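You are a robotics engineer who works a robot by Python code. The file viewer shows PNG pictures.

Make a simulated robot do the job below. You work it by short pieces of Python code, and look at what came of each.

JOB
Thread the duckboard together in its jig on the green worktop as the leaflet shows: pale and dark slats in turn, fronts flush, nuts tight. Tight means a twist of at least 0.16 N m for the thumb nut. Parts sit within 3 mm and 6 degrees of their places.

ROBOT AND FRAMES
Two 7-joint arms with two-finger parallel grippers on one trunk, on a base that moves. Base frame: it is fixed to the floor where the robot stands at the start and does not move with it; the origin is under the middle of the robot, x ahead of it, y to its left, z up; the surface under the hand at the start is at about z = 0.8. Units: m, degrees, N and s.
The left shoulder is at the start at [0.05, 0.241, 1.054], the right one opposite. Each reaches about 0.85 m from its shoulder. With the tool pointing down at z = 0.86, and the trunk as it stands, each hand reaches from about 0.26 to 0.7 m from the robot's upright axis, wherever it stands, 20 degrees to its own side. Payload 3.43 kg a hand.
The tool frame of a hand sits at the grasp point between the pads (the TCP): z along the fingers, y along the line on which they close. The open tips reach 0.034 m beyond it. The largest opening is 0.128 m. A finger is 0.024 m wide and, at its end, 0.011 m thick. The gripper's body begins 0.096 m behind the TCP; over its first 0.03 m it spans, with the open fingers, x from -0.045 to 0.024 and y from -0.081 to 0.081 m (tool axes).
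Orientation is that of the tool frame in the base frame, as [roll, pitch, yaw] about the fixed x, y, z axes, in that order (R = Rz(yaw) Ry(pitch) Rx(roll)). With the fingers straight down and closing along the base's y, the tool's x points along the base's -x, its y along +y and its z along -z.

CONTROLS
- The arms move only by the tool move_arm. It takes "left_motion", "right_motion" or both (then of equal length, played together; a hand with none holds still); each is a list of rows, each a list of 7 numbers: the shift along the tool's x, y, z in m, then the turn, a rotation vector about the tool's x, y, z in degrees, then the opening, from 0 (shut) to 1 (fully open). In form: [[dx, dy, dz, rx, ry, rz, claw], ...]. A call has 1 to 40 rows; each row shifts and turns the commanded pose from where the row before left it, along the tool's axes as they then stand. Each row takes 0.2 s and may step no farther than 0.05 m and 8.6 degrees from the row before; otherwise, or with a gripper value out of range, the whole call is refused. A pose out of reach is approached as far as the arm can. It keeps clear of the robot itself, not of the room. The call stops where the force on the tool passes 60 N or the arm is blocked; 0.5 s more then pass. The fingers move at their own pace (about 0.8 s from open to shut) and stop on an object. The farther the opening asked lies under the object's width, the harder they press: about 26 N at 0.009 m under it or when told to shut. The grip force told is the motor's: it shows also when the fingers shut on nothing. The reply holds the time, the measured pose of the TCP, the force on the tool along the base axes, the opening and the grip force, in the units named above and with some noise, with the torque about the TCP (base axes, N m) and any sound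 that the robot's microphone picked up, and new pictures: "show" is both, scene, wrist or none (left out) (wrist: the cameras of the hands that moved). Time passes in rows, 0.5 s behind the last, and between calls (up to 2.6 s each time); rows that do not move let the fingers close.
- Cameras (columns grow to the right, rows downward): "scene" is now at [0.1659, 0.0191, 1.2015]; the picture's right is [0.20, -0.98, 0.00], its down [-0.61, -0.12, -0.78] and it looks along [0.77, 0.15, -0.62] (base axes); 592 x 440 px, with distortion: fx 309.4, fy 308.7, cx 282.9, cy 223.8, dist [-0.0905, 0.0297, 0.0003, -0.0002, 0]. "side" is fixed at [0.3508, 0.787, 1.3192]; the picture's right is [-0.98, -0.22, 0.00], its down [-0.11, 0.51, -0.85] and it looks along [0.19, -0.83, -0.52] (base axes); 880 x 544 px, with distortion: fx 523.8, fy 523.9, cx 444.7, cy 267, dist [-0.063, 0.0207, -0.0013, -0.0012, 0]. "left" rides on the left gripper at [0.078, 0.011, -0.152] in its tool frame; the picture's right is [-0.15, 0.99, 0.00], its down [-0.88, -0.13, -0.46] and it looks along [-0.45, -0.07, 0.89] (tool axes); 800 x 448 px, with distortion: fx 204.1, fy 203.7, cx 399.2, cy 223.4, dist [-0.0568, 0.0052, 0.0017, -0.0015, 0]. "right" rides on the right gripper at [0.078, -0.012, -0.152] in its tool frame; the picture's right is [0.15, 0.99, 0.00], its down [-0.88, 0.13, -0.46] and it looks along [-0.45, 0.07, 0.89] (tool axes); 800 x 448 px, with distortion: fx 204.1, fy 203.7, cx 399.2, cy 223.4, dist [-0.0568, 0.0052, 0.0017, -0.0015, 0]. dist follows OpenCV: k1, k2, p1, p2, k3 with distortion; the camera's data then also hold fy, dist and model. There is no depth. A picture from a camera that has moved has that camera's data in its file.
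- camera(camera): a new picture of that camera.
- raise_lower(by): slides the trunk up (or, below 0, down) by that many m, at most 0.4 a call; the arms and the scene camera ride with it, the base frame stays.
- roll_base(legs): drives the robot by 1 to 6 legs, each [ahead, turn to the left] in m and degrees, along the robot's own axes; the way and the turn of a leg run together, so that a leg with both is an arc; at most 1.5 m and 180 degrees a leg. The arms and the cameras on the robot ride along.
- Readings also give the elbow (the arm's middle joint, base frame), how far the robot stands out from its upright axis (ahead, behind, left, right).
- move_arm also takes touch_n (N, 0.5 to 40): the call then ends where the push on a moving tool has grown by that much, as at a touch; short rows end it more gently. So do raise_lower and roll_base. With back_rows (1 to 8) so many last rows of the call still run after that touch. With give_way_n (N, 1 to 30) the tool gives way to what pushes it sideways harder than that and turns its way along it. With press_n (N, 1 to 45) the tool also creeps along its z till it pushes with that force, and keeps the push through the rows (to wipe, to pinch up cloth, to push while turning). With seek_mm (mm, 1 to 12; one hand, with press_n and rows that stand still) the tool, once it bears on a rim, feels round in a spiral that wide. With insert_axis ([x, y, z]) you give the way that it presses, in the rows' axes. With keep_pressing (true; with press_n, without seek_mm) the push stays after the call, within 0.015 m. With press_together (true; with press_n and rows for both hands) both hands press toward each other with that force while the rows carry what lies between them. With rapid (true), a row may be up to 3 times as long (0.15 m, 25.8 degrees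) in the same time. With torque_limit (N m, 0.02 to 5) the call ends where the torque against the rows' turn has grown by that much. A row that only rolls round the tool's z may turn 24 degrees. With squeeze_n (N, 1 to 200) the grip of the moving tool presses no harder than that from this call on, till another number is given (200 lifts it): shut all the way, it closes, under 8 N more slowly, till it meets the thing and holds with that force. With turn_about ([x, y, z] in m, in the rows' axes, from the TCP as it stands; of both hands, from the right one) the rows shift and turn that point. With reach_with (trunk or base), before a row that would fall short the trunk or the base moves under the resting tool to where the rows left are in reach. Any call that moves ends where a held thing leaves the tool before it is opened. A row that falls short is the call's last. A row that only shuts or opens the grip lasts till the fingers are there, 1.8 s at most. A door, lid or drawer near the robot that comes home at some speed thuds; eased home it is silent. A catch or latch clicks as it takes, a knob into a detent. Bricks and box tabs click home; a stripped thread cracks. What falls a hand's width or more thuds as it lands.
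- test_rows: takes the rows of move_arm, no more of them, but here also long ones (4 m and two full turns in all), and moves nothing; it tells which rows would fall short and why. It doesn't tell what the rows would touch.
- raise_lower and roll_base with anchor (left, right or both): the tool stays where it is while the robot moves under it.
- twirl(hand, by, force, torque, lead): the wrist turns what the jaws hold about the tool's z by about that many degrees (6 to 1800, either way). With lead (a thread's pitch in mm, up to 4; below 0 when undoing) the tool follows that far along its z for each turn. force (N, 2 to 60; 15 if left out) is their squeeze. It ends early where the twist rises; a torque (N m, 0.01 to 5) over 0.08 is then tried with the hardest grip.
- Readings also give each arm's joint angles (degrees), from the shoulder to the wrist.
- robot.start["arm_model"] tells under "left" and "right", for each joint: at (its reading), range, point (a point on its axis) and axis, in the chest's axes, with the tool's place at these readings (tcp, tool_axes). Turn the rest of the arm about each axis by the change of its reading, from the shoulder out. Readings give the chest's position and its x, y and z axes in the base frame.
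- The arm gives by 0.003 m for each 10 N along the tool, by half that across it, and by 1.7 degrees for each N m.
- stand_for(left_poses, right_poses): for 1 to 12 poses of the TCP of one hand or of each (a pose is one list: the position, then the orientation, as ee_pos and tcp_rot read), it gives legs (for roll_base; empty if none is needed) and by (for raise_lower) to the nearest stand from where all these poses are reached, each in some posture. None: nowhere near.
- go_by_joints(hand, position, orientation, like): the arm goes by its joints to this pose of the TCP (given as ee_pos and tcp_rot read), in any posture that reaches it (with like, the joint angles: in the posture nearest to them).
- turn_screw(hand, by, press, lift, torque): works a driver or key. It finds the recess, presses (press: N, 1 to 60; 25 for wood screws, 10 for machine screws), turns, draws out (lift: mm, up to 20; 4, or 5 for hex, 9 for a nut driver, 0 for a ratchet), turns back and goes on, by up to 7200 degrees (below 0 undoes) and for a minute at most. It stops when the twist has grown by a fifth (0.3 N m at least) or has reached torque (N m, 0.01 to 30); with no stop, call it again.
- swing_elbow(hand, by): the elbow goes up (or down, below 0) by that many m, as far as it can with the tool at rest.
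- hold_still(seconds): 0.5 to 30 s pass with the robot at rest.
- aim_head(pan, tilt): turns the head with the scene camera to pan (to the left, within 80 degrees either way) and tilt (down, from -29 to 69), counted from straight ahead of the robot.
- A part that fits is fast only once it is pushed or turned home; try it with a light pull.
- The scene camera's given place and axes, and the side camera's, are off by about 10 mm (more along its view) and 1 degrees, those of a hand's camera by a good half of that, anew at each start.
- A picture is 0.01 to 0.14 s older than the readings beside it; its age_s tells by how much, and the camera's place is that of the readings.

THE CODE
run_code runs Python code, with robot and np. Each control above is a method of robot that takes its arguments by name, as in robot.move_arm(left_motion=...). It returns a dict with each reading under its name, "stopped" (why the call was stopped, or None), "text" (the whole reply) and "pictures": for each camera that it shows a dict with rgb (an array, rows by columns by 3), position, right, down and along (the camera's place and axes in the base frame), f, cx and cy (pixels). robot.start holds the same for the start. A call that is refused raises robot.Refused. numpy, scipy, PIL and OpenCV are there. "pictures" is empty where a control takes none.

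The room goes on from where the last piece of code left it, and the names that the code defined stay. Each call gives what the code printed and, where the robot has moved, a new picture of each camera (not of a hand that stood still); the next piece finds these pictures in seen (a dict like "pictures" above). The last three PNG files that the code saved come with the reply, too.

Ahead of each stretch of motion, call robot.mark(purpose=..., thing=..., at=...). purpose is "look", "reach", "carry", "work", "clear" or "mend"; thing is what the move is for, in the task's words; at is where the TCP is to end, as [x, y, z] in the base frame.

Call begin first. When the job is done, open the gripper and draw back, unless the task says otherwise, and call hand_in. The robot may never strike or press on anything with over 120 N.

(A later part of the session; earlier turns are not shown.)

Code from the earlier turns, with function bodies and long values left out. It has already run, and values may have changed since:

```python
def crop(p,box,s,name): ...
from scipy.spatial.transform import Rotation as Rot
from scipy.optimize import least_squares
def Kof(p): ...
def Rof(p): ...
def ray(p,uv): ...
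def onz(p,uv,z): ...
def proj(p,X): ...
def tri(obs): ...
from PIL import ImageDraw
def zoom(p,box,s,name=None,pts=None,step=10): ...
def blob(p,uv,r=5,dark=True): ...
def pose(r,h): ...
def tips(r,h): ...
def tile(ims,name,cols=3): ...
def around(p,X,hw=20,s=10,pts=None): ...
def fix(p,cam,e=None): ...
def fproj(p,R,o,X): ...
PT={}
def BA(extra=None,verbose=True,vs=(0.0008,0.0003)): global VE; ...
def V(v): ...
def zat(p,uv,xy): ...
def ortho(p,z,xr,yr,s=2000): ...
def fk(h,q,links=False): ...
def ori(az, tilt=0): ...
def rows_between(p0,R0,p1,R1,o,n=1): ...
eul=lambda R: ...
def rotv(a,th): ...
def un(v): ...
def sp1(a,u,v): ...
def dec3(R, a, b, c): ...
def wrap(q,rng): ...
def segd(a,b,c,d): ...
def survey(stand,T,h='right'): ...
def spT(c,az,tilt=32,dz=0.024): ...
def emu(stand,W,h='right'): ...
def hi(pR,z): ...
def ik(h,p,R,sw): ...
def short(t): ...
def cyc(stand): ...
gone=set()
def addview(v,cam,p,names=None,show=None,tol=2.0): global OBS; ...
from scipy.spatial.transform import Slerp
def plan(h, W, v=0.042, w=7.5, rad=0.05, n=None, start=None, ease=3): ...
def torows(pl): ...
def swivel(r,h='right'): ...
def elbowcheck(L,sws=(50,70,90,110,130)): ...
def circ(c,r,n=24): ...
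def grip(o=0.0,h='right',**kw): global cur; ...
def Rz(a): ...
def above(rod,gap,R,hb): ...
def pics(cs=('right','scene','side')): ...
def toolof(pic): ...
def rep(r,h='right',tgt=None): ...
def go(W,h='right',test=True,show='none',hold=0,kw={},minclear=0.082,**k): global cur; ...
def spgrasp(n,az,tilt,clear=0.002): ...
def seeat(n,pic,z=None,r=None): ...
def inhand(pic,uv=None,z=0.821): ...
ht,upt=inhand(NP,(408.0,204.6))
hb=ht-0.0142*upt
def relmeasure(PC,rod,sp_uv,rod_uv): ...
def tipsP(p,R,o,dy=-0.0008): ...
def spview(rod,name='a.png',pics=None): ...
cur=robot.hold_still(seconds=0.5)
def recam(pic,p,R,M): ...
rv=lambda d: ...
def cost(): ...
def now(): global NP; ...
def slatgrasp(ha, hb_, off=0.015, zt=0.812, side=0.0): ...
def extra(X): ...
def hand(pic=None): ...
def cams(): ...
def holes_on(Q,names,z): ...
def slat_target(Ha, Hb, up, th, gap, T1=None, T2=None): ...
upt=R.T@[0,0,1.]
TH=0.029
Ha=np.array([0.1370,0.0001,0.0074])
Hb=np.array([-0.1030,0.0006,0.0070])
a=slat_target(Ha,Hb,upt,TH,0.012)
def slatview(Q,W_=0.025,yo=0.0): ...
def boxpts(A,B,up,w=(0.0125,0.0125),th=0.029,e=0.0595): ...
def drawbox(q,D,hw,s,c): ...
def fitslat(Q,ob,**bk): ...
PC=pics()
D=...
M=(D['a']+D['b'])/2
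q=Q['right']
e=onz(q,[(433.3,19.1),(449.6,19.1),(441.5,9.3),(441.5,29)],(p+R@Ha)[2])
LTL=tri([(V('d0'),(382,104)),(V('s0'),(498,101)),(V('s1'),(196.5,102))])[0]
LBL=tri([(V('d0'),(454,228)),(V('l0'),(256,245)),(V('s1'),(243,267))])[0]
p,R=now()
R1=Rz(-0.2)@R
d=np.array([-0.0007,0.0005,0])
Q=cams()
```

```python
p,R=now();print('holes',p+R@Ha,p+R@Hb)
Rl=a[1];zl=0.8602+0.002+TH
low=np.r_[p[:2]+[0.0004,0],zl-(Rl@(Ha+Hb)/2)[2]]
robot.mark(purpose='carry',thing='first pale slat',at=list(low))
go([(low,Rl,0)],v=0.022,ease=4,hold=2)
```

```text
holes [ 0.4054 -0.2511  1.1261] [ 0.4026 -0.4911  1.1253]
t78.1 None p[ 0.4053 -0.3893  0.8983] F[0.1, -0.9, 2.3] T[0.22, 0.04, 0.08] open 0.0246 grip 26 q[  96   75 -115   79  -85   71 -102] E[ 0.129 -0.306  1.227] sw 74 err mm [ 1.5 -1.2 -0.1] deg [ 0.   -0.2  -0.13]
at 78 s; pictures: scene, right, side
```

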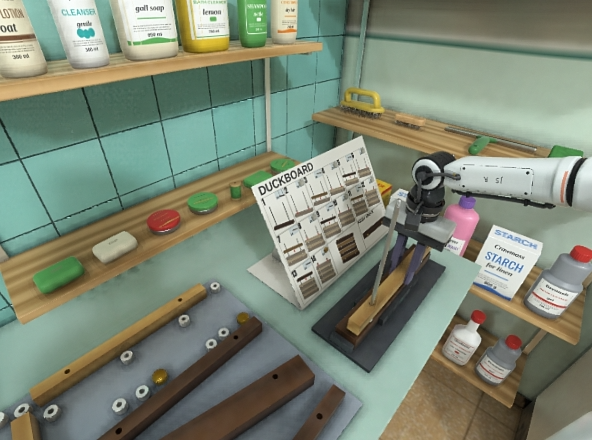

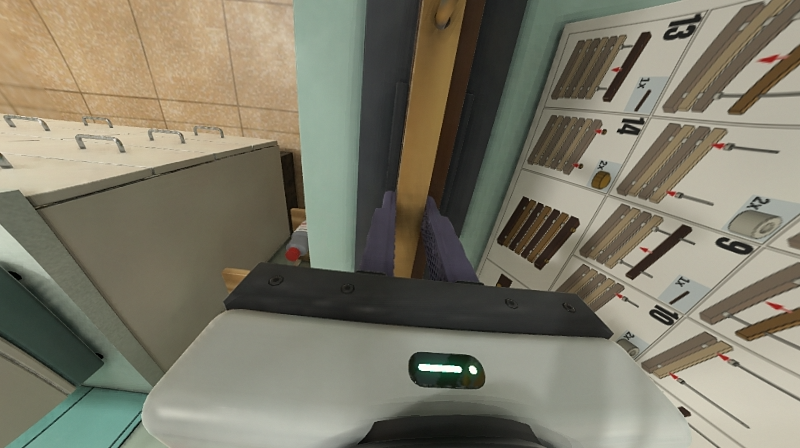

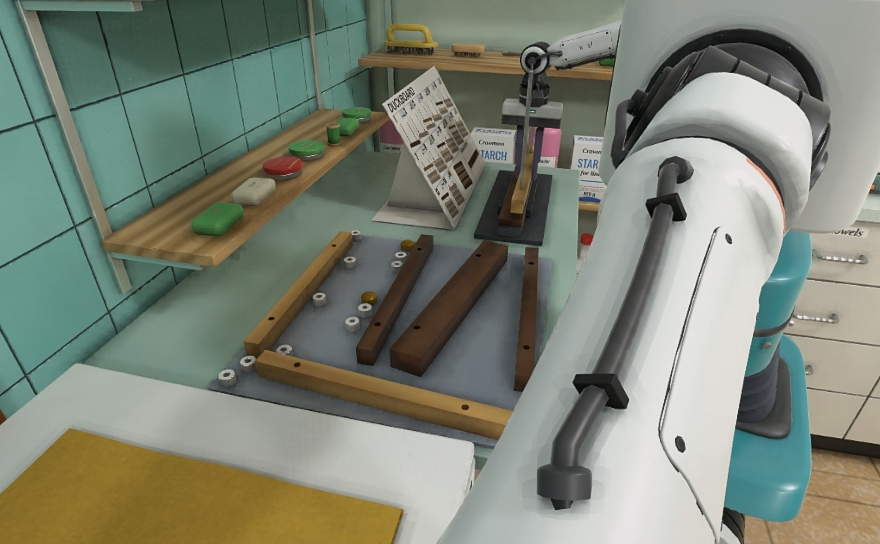

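```python
def leave_slat_to(g,name,o=0.25,via=None):
    p,R=now()
    robot.mark(purpose='clear',thing=lastname,at=[p[0],p[1],1.2])
    grip(OPEN_SL)
    robot.mark(purpose='reach',thing=name,at=list(g[0]))
    p,R=now();sl=Slerp([0,1],Rot.from_matrix([R,g[1]]))
    W=[((p[0],p[1],1.195),R,OPEN_SL,0.025),(via or (0.53,-0.21,1.20),sl(0.4).as_matrix(),o,0.08),(g[0]+[-0.02,-0.02,0.13],g[1],o,0.08),(g[0]+[0,0,0.03],g[1],o)]
    go(W,ease=4,hold=2)
OPEN_SL=0.32;lastname='first pale slat'
g=spgrasp('A5',-1,32)
leave_slat_to(g,'third spacer')
def seeat(n):
    q=hand();uv=proj(q,PT[n]);c=(PT[n]-q['position'])@Rof(q)
    b=blob(q,uv,int(np.ceil(q['f']*0.005/c[2]+1)));X=onz(q,b,PT[n][2])
    print(n,'seen off by mm',((X-PT[n])*1e3).round(1));return X
seeat('A5')
```

```text
t79.8 None p[ 0.4053 -0.3893  0.8983] F[-0.2, -0.7, -0.4] T[-0.01, -0.01, -0.01] open 0.0406 grip 0 q[  96   75 -115   79  -85   71 -102] E[ 0.129 -0.306  1.227] sw 75 
t85.4 None p[ 0.6872 -0.0004  0.8718] F[0.2, -0.8, -0.9] T[0.04, 0.03, -0.01] open 0.0316 grip 0 q[  84   25 -110   87 -126   49 -114] E[ 0.361 -0.188  1.19 ] sw 76 err mm [-0.4 -1.3 -2.2] deg [-0.26 -0.2  -0.16] 
A5 seen off by mm [ 1.2 -1.5  0. ]
at 85 s; pictures: scene, right, side
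```

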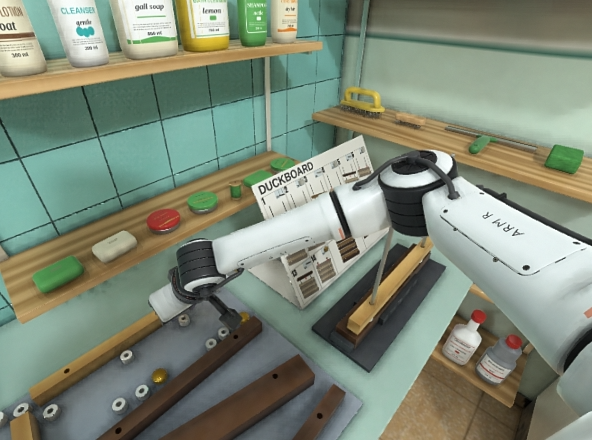

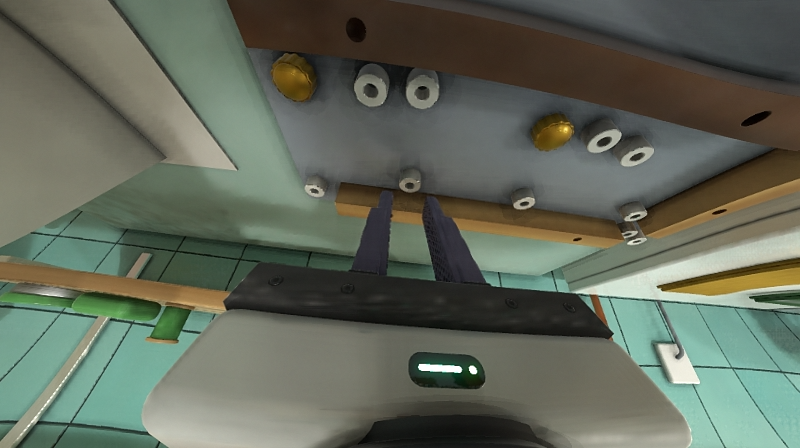

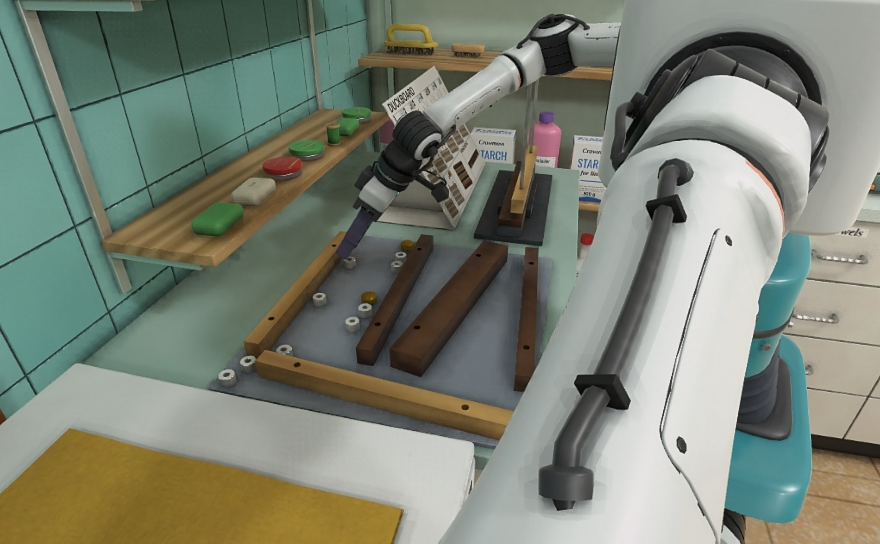

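```python
def pick_sp(n,g,o=0.25):
    global ht,hb,upt,uv_h
    X=seeat(n);d=(X-PT[n])*[0.5,0.5,0];assert np.linalg.norm(d)<0.002
    go([(g[0]+d,g[1],o)],v=0.005,ease=1,kw=dict(touch_n=5))
    grip(0.0);assert 0.019<cur['right_opening']<0.023
    p,R=now();q=hand();upt=R.T@[0,0,1.]
    m=R.T@(PT[n]+d-p);m[1]=0
    uv_h=blob(q,proj(q,p+R@m),6);t=R.T@(onz(q,uv_h,PT[n][2])-p)
    print('uv',uv_h,'by map',m*1e3,'by ray',t*1e3)
    # along the camera's ray, halfway between the two depth guesses
    dr=R.T@ray(q,uv_h);t2=t+dr*((m-t)@(upt-dr*0)*0+0)
    f=un(np.cross([0,1.,0],upt));k=((m-t)@f)/(dr@f);ht=t+dr*k*0.5;hb=ht-0.0142*upt;gone.add(n)
    print('use',ht*1e3)
    return around(q,p+R@ht,hw=22,s=12)
def carry_sp(rod,name,az,lift=0.10):
    global a
    p,R=now();Rp=ori(az,32);a=above(rod,0.012,Rp,hb);sl=Slerp([0,1],Rot.from_matrix([R,Rp]));z=a[0][2]
    W=[(p+[-0.005,0,lift],R,0,0.06)]
    if rod=='R1t': W+=[((0.50,-0.12,z+0.02),sl(0.6).as_matrix(),0,0.08)]
    else: W+=[((0.53,-0.10,z+0.02),sl(0.55).as_matrix(),0,0.12),((0.45,-0.38,z+0.03),sl(0.93).as_matrix(),0,0.08)]
    W+=[(a[0]+[0,0,0.014],Rp,0,0.014),(a[0],Rp,0)]
    robot.mark(purpose='carry',thing=name,at=list(a[0]))
    go(W,ease=5,hold=2)
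def spview(rod,name='a.png',more=[]):
    global Q
    Q=cams();p,R=now();up=R@upt;b=p+R@hb;ims=[]
    print('pred bottom - rod',((b-PT[rod])*1e3).round(1),'pred rod uv',proj(Q['right'],PT[rod]),'spacer uv',blob(Q['right'],uv_h,6))
    for c in('right','scene','side'):
        pts=np.r_[circ(b+up*0.0142,0.011,8),circ(b,0.011,8),[b+up*0.0142],[PT[rod]],[PT[rod]-[0,0,0.015]],[PT[rod]-[0,0,0.03]]]
        hw={'right':26,'scene':22,'side':16}[c]
        ims.append(around(Q[c],(b+PT[rod])/2,hw=hw,s=560/hw/2,pts=pts))
    tile(ims+more,name,3)
im=pick_sp('A5',g)
carry_sp('R1t','third spacer',-75)
spview('R1t',more=[im])
```

```text
A5 seen off by mm [ 1.2 -1.5  0. ]
t87.0 None p[0.6896 0.0009 0.8433] F[0.5, 0.0, -0.3] T[-0.01, 0.0, 0.02] open 0.0316 grip 0 q[  81   24 -111   83 -128   47 -114] E[ 0.364 -0.178  1.172] sw 77 err mm [ 1.4  0.7 -0.7] deg [ 0.   0.2 -0.2] 
t87.8 None p[0.6895 0.001  0.8433] F[0.0, -0.3, -0.4] T[0.0, -0.01, 0.02] open 0.0210 grip 26 q[  81   24 -111   83 -128   47 -114] E[ 0.364 -0.178  1.172] sw 77 
uv [407.832  206.3833] by map [ 2.2889  0.     24.6079] by ray [ 2.169  -0.3606 24.6822]
use [ 2.2023 -0.3689 24.6021]
t92.1 None p[ 0.4027 -0.2431  1.1809] F[-0.3, -0.6, -0.5] T[0.01, 0.0, 0.01] open 0.0210 grip 26 q[ 138   68 -112  124  -94  111  -75] E[ 0.131 -0.294  1.323] sw 87 err mm [-1.3 -1.7  0.4] deg [0.19 0.05 0.3 ] 
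pred bottom - rod [-1.3 -1.5 12.4] pred rod uv [410.8249 184.7263] spacer uv [407.5388 206.5333]
at 92 s; pictures: scene, right, side, a.png
```

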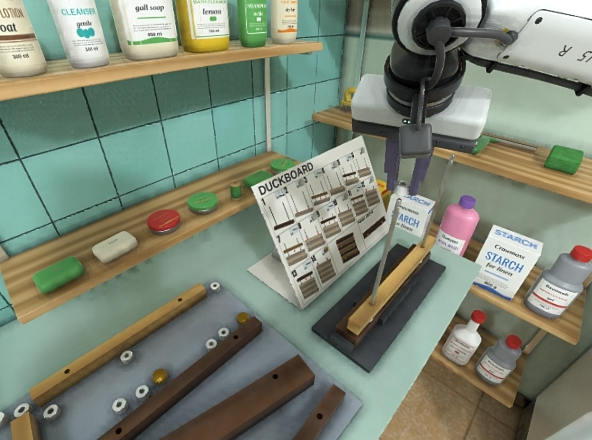

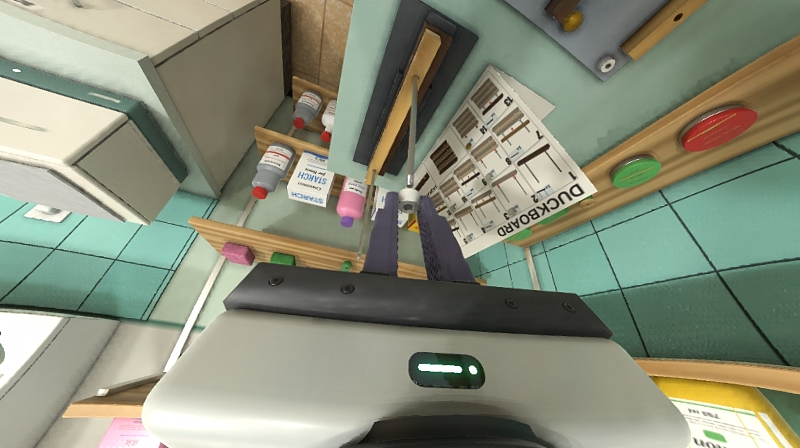

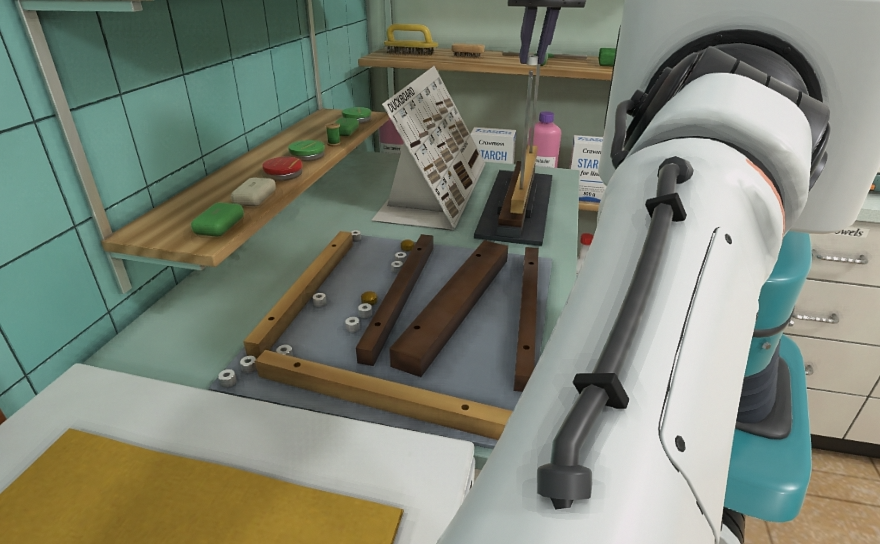

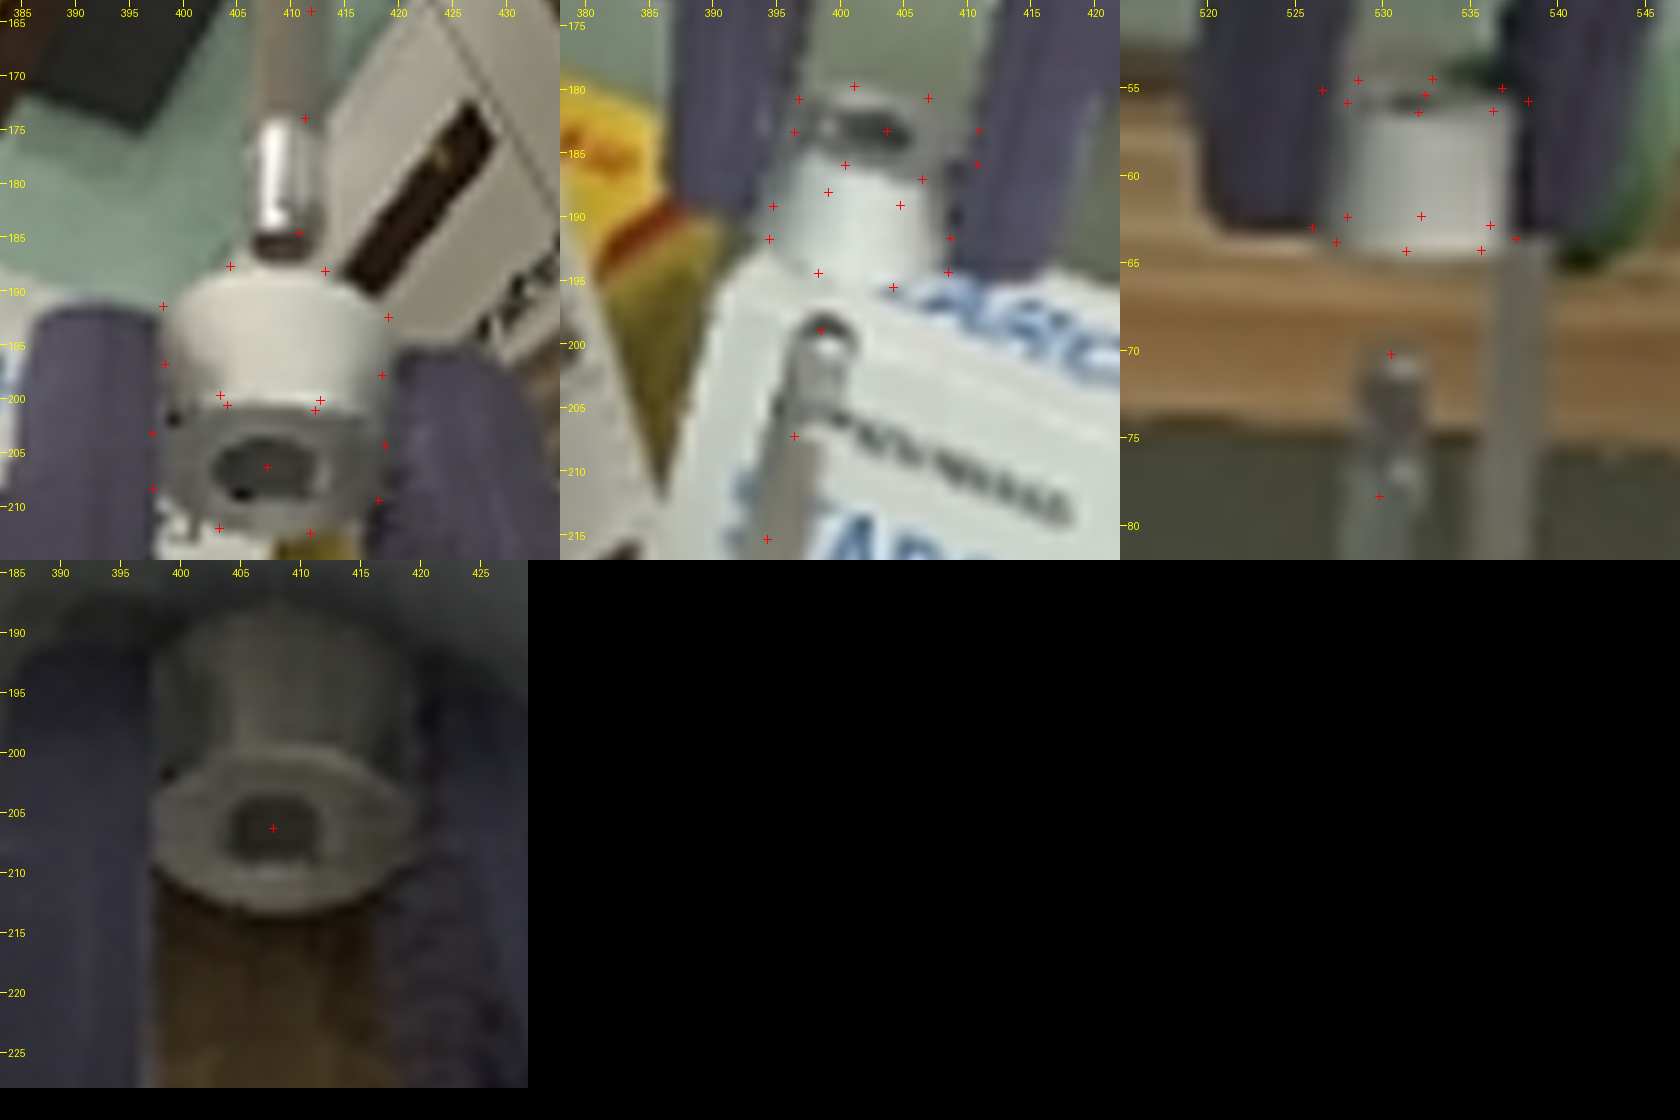

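```python
def thread_sp(rod,uv,dz,zseat,name):
    p,R=now();q=Q['right'];X=onz(q,uv,PT[rod][2]+dz);b=p+R@hb;d=np.r_[(X-b)[:2],0];gap=b[2]-X[2]
    print('correction',(d*1e3).round(1),'gap',gap);assert np.linalg.norm(d)<0.005
    go([(p+d+[0,0,-0.005],R,0,0.001),(p+d+[0,0,-gap-0.02],R,0)],v=0.004,ease=1,kw=dict(touch_n=7))
    if cur['stopped']: spview(rod);return False
    return lower_sp(rod,zseat,name)
def lower_sp(rod,zseat,name):
    p,R=now();R=a[1];F=np.array(cur['right_ft_force'])
    low=np.r_[(PT[rod][:2]+PT[rod[:2]+'b'][:2])/2,zseat+0.0035]-R@hb
    robot.mark(purpose='carry',thing=name,at=list(low))
    go([(low,R,0)],v=0.024,ease=3,hold=1)
    p,R=now();print('spacer at',p+R@hb);return not cur['stopped']
ZS=[0.8456+k*(0.0145+0.0295) for k in range(7)];print(ZS)
thread_sp('R1t',(409.2,185.7),0.0008,ZS[1],'third spacer')
```

```text
[0.8456, 0.8896000000000001, 0.9336, 0.9776, 1.0216, 1.0655999999999999, 1.1096]
correction [0.1 0.3 0. ] gap 0.011578664200878164
t94.1 None p[ 0.4045 -0.2428  1.1492] F[-0.7, -0.2, 0.0] T[-0.02, 0.01, 0.01] open 0.0210 grip 27 q[ 135   70 -114  127  -98  108  -73] E[ 0.128 -0.295  1.308] sw 86 err mm [ 1.7  0.  -0.1] deg [ 0.1   0.03 -0.1 ] 
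t96.9 None p[ 0.4032 -0.2418  0.9292] F[-1.0, 1.8, 1.0] T[0.03, 0.04, -0.03] open 0.0210 grip 26 q[ 104   68 -127  129 -129   86  -54] E[ 0.163 -0.301  1.245] sw 73 err mm [-0.5 -0.3 -0.1] deg [-0.19 -0.05  0.1 ] 
spacer at [ 0.4058 -0.2528  0.893 ]
at 97 s; pictures: scene, right, side
```

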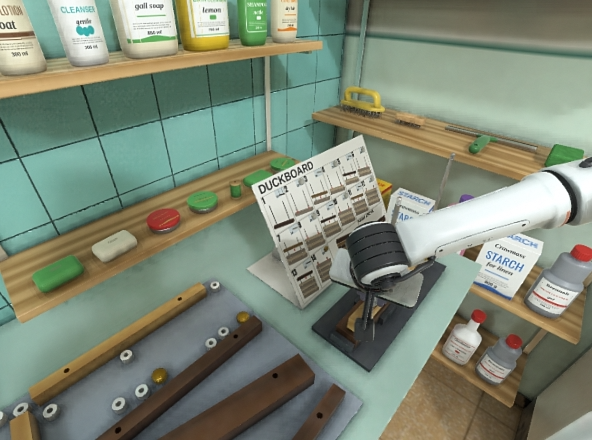

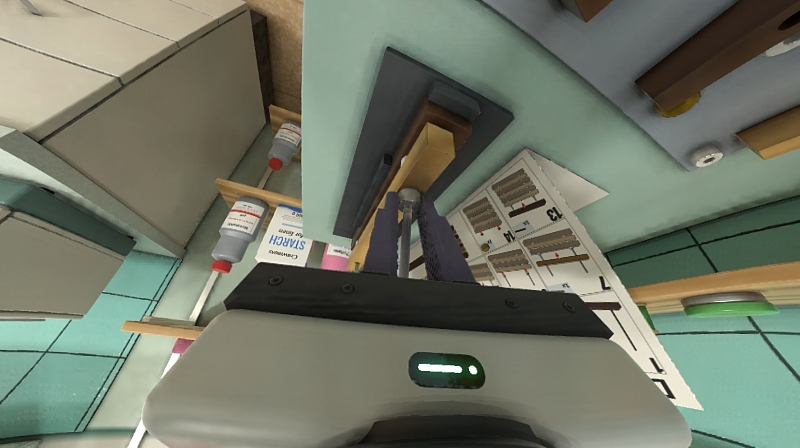

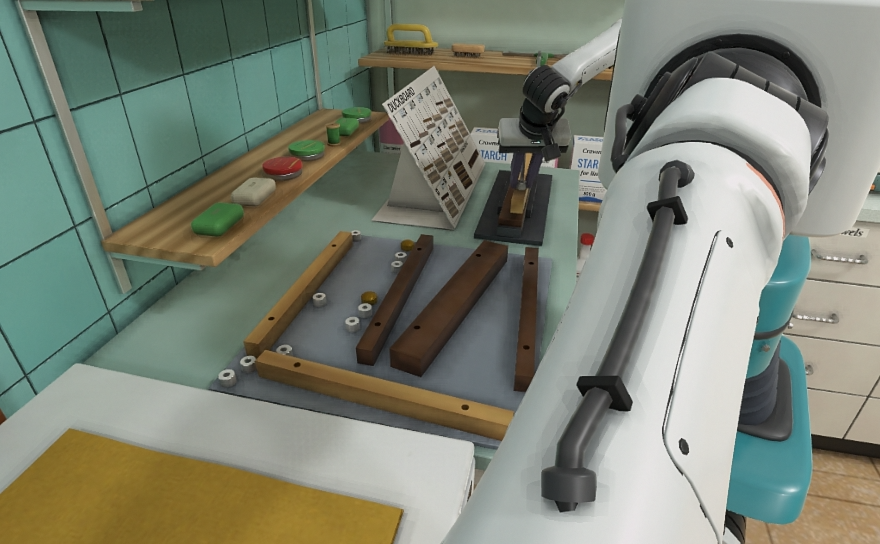

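```python
def leave_r1_to(g,last,name,o=0.25):
    p,R=now()
    robot.mark(purpose='clear',thing=last,at=list(p-R[:,2]*0.09))
    grip(0.25)
    robot.mark(purpose='reach',thing=name,at=list(g[0]))
    p,R=now();sl=Slerp([0,1],Rot.from_matrix([R,g[1]]))
    go([(p-R[:,2]*0.06+[0.005,0.045,0],R,0.25,0.04),(g[0]+[-0.03,-0.03,0.13],sl(0.92).as_matrix(),o,0.07),(g[0]+[0,0,0.03],g[1],o)],ease=4,hold=2)
g=spgrasp('A4',-1,32)
leave_r1_to(g,'third spacer','fourth spacer')
im=pick_sp('A4',g)
carry_sp('R2t','fourth spacer',-80)
spview('R2t',more=[im])
```

```text
t98.0 None p[ 0.4051 -0.2421  0.9285] F[0.1, -1.2, 0.7] T[-0.01, 0.01, 0.0] open 0.0318 grip 0 q[ 104   69 -127  129 -129   86  -54] E[ 0.163 -0.301  1.245] sw 73 
t101.9 None p[0.6943 0.1278 0.8731] F[-0.1, 0.1, 0.2] T[-0.03, -0.06, 0.01] open 0.0318 grip 0 q[  86    6 -114   80 -124   54 -102] E[ 0.409 -0.091  1.199] sw 73 err mm [ 0.8 -0.6 -0.9] deg [-0.17  0.2  -0.31] 
A4 seen off by mm [-0.1 -0.2  0. ]
t103.6 None p[0.6927 0.1274 0.8449] F[0.5, -0.2, -0.9] T[0.0, -0.01, 0.05] open 0.0318 grip 0 q[  82    4 -115   77 -128   52 -101] E[ 0.41  -0.085  1.179] sw 74 err mm [-0.8 -0.9  0.9] deg [-0.  -0.   0.1] 
t104.4 None p[0.6927 0.1272 0.8444] F[0.1, -0.1, 0.6] T[0.0, 0.0, 0.0] open 0.0204 grip 26 q[  82    5 -115   77 -128   52 -101] E[ 0.412 -0.087  1.178] sw 74 
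uv [407.6647 206.6635] by map [ 1.1739  0.     26.5952] by ray [ 1.0231 -0.2678 26.6894]
use [ 1.0651 -0.2781 26.5888]
t109.9 None p[ 0.4009 -0.4784  1.1809] F[-0.3, 0.3, 0.0] T[0.0, 0.02, 0.0] open 0.0203 grip 26 q[ 127   78 -106   87 -114   99 -115] E[ 0.103 -0.303  1.273] sw 100 err mm [-0.9  1.2 -0.6] deg [-0.1  -0.02  0.3 ] 
pred bottom - rod [-0.8  1.2 11.4] pred rod uv [409.271  187.2433] spacer uv [407.4823 206.6679]
at 110 s; pictures: scene, right, side, a.png
```

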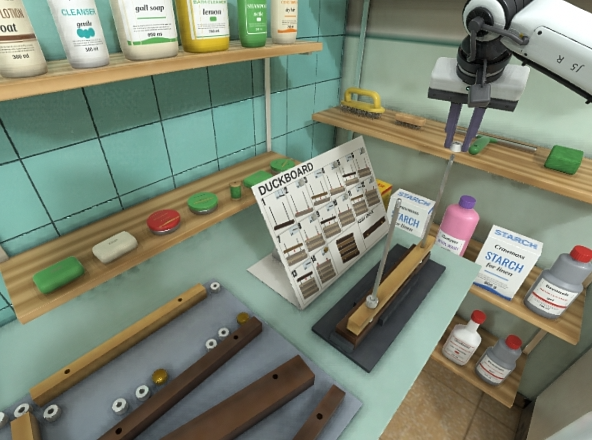

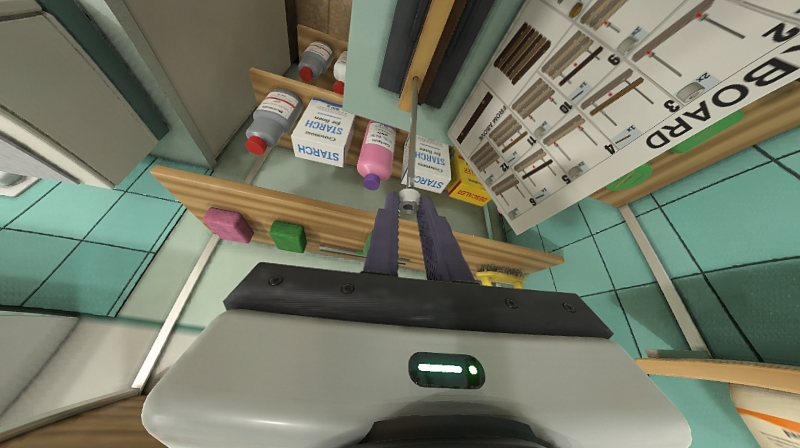

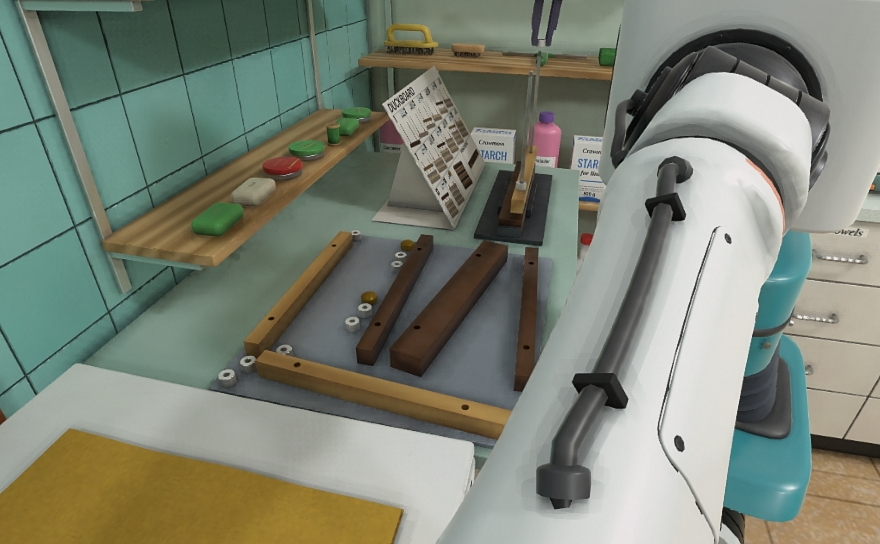

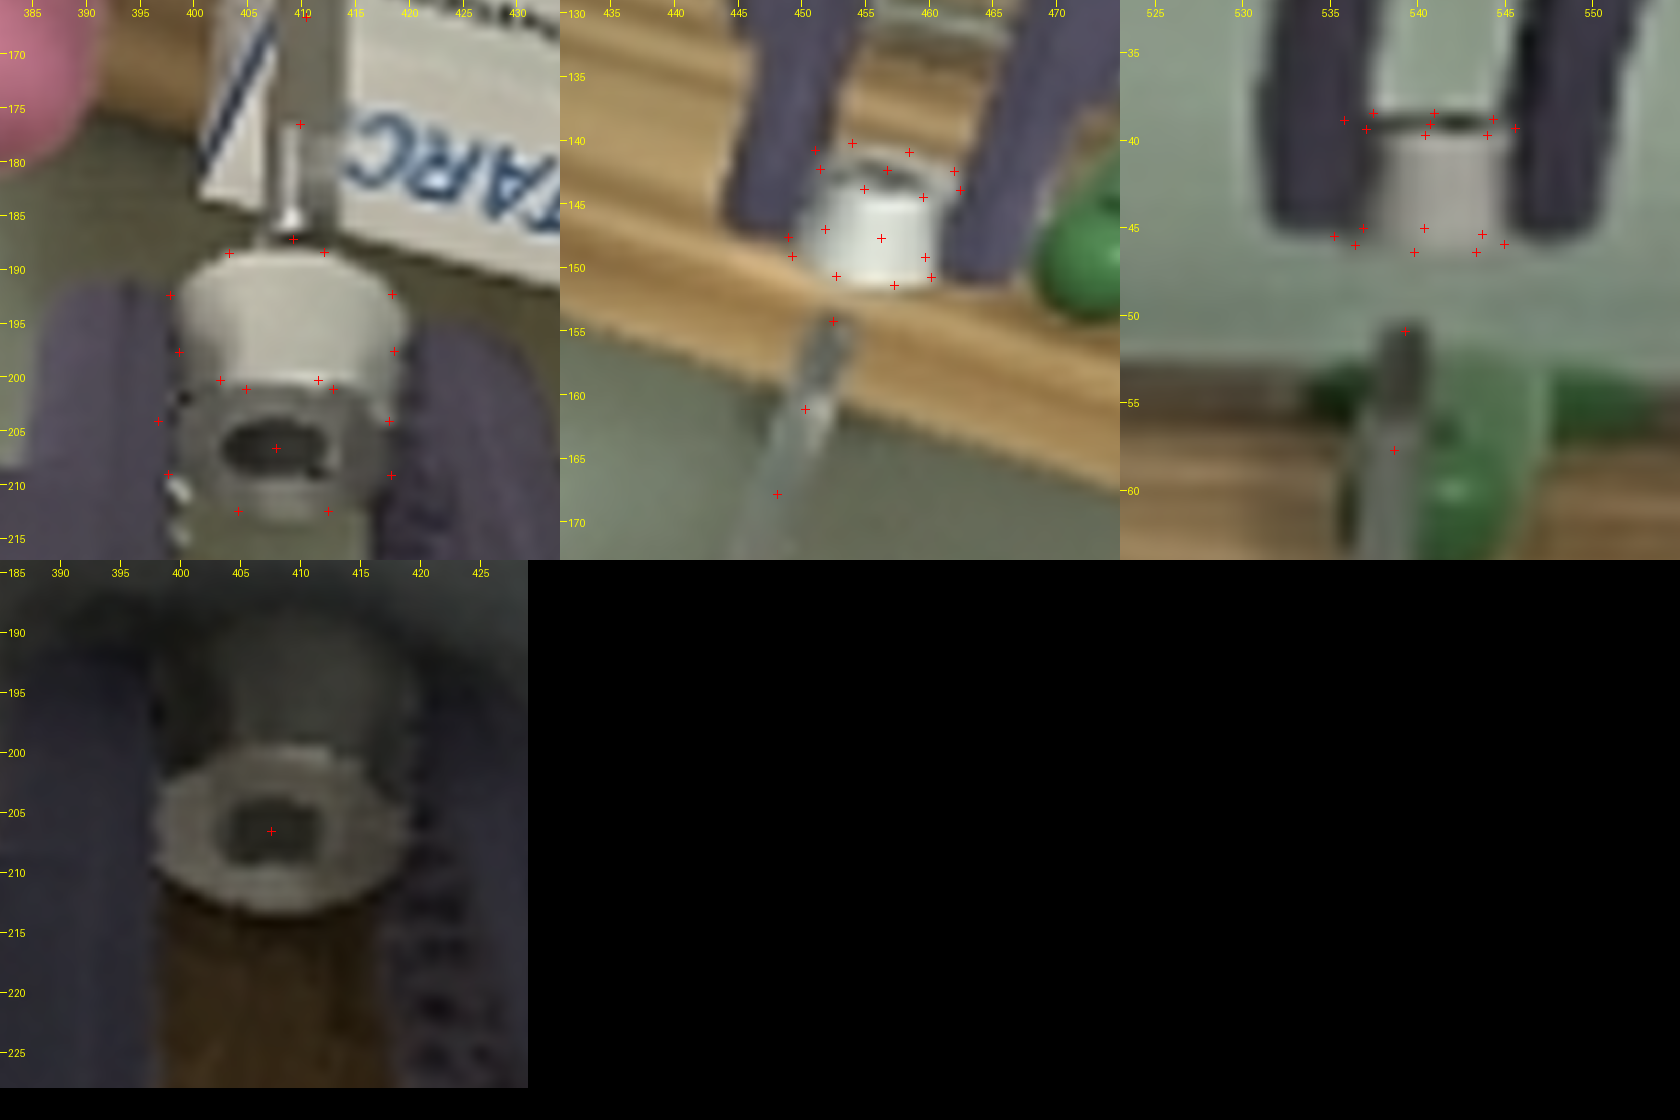

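```python
thread_sp('R2t',(409.6,187.7),0.0005,ZS[1],'fourth spacer')
```

```text
correction [ 1.2 -1.2  0. ] gap 0.010941768961342246
t111.9 None p[ 0.403  -0.4805  1.1486] F[0.3, -0.9, 0.0] T[-0.06, 0.04, -0.04] open 0.0203 grip 26 q[ 124   80 -107   89 -115   95 -113] E[ 0.097 -0.304  1.264] sw 98 err mm [ 0.9 -0.9 -1.4] deg [ 0.14 -0.23 -0.14] 
t114.7 None p[ 0.4022 -0.4796  0.929 ] F[1.1, -3.1, 1.7] T[-0.13, -0.06, -0.02] open 0.0203 grip 26 q[ 100   80 -120   91 -123   65  -92] E[ 0.103 -0.309  1.233] sw 74 err mm [ 0.8  0.  -1.4] deg [-0.2  -0.03 -0.  ] 
spacer at [ 0.4042 -0.4928  0.8917]
at 115 s; pictures: scene, right, side
```

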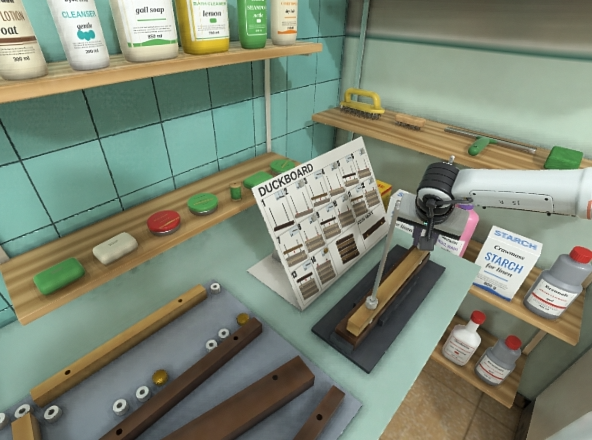

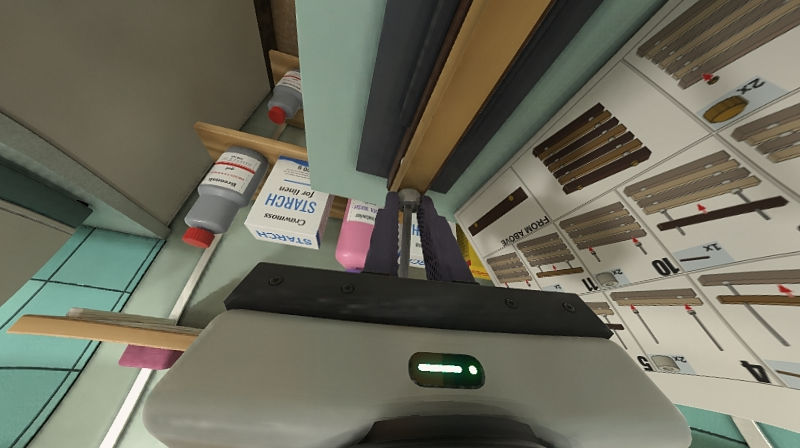

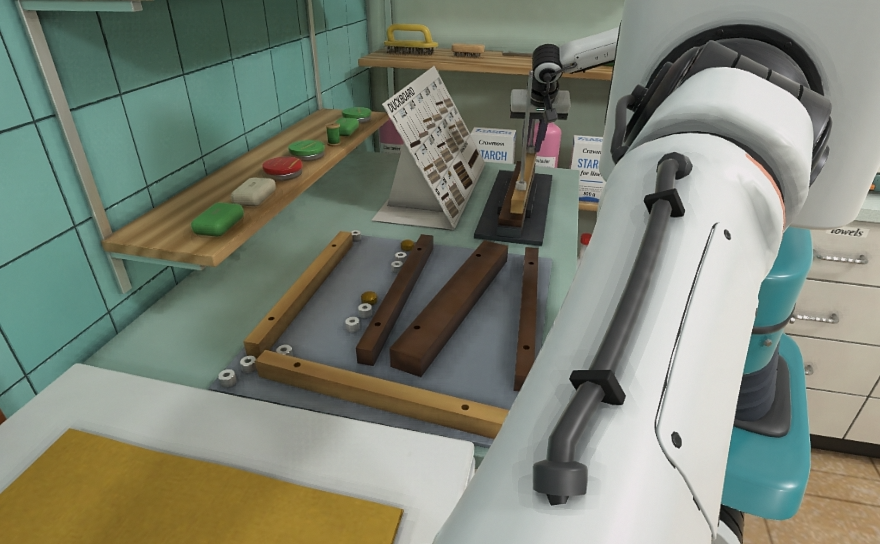

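```python
def leave_r2_to(g,last,name,o=0.35,via=(0.54,-0.22,1.2),pre=0.045):
    p,R=now()
    robot.mark(purpose='clear',thing=last,at=[p[0],p[1]+0.025,1.2])
    grip(0.27)
    robot.mark(purpose='reach',thing=name,at=list(g[0]))
    p,R=now();sl=Slerp([0,1],Rot.from_matrix([R,g[1]]))
    W=[(p+[-0.003,0.02,0.035],R,0.27,0.02),((p[0],p[1]+0.025,1.2),sl(0.1).as_matrix(),0.3,0.04),(via,sl(0.55).as_matrix(),o,0.1),(g[0]+[-0.005,-0.01,0.14],g[1],o,0.08),(g[0]+[0,0,pre],g[1],o)]
    go(W,ease=4,hold=1)
def pick_slat(na,nb,g,o=0.35):
    global Q,upt
    q=hand()
    for n in(na,nb):
        uv=proj(q,PT[n])
        if 12<uv[1]<272:
            b=blob(q,uv,int(np.ceil(q['f']*0.005/((PT[n]-q['position'])@Rof(q)[:,2])+2)));e=onz(q,b,PT[n][2])-PT[n];print(n,'pre',(e*1e3).round(1));assert np.linalg.norm(e)<0.004
    go([(g[0],g[1],o)],v=0.012)
    grip(0.0)
    Q=cams();holes_on(Q,[na,nb],PT[na][2]);upt=now()[1].T@[0,0,1.]
g=slatgrasp('D2a','D2b')
leave_r2_to(g,'fourth spacer','first dark slat')
pick_slat('D2a','D2b',g)
```

```text
t115.4 None p[ 0.402  -0.4785  0.931 ] F[0.6, -0.3, -0.1] T[-0.01, -0.01, 0.03] open 0.0344 grip 0 q[ 100   80 -120   91 -123   65  -92] E[ 0.102 -0.311  1.234] sw 74 
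t121.1 None p[0.577  0.0634 0.8909] F[-0.2, 0.5, -0.1] T[-0.01, 0.01, 0.01] open 0.0444 grip 0 q[  89   17 -108   86  -89   72  -37] E[ 0.385 -0.151  1.22 ] sw 77 err mm [ 0.4  1.1 -0.1] deg [ 0.    0.1  -0.14] 
D2a pre [-0.6  0.5  0. ]
t122.7 None p[0.5761 0.0618 0.8472] F[0.0, -0.7, -0.1] T[0.04, 0.0, -0.03] open 0.0444 grip 0 q[  84   16 -110   82  -93   68  -38] E[ 0.388 -0.144  1.194] sw 77 err mm [-0.5 -0.5  1.2] deg [ 0.    0.1  -0.14] 
t123.9 None p[0.5761 0.0618 0.8472] F[0.2, 0.1, -0.7] T[-0.03, 0.0, 0.0] open 0.0245 grip 26 q[  84   16 -110   82  -93   68  -38] E[ 0.388 -0.144  1.194] sw 77 
D2a right [441.  20.] moved mm [-0.4  1.5  0. ] tool [137.2  -0.3  10.6]
D2a side [377.1 323.8] moved mm [0.  0.1 0. ] tool [135.8   0.2  10.6]
D2b scene [235.5 337.5] moved mm [-0.   0.1 -0. ] tool [-104.5    0.7   10.6]
at 124 s; pictures: scene, right, side
```

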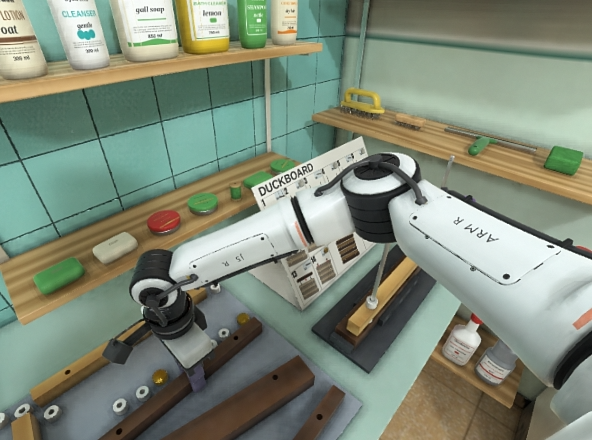

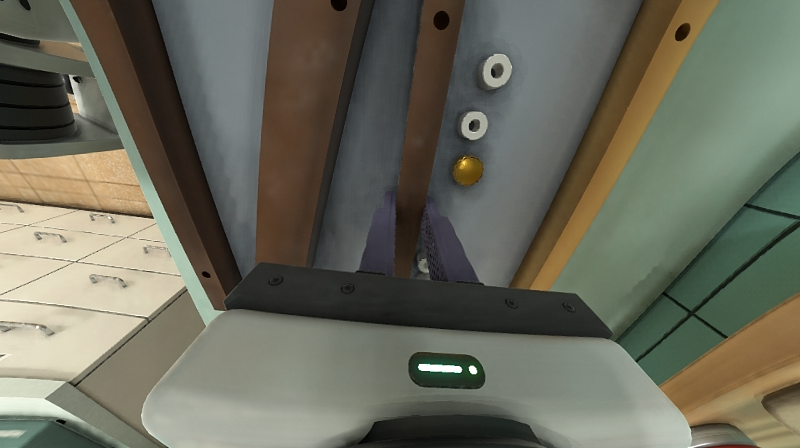

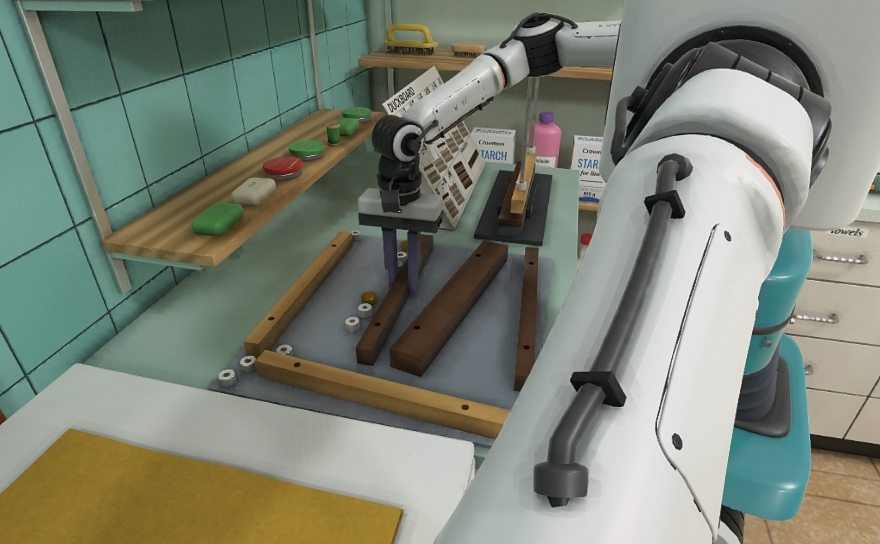

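```python
T1=np.array([0.4060,-0.2518,1.1323]);T2=np.array([0.4032,-0.4919,1.1323])
def carry_slat(name,mid=(0.54,-0.02,1.20),lift=0.09,extraW=None):
    global a
    p,R=now();a=slat_target(Ha,Hb,upt,TH,0.012,T1,T2)
    W=(extraW or [(p+[0,0,lift],R,0,0.05),(mid,a[1],0,0.1)])+[(a[0]+[0.01,0.04,0.022],a[1],0,0.03),(a[0],a[1],0)]
    robot.mark(purpose='carry',thing=name,at=list(a[0]))
    go(W,ease=5,hold=2)
def slatcheck(**bk):
    global Q
    Q=cams();p,R=now();up=R@upt;q=Q['right']
    uv=blob(q,proj(q,p+R@Ha),13);print('hand uv',uv,'pred',proj(q,p+R@Ha))
    print('a-T1',((p+R@Ha-up*TH-T1)*1e3).round(1),'b-T2',((p+R@Hb-up*TH-T2)*1e3).round(1))
    s=Q['scene'];u0=proj(s,p+R@Ha);print('scene hole a off px',blob(s,u0,6)-u0)
    D=boxpts(p+R@Ha,p+R@Hb,up,th=TH,**bk);M=(D['a']+D['b'])/2
    tile([drawbox(Q['scene'],D,62,7,M+[0,0.035,-0.01]),drawbox(Q['side'],D,31,14,M+[0,0.02,-0.015])],'a.png',2)
Ha=np.array([0.1369,-0.0003,0.0106]);Hb=np.array([-0.1032,0.0002,0.0106]);gone.add('D2')
carry_slat('first dark slat',mid=(0.52,-0.02,1.20));slatcheck()
```

```text
t128.8 None p[ 0.4055 -0.3907  1.1814] F[0.3, -0.8, -1.2] T[-0.02, 0.03, 0.0] open 0.0245 grip 26 q[ 125   69 -102   70  -85  113 -105] E[ 0.144 -0.3    1.298] sw 100 err mm [ 1.1 -2.  -2.5] deg [-0.1   0.    0.19] 
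hand uv [439.7152  23.8536] pred [440.9444  20.4708]
a-T1 [ 0.6 -2.1  9.3] b-T2 [ 1.4 -2.1  9.7]
scene hole a off px [-1.861  -0.0203]
at 129 s; pictures: scene, right, side, a.png
```

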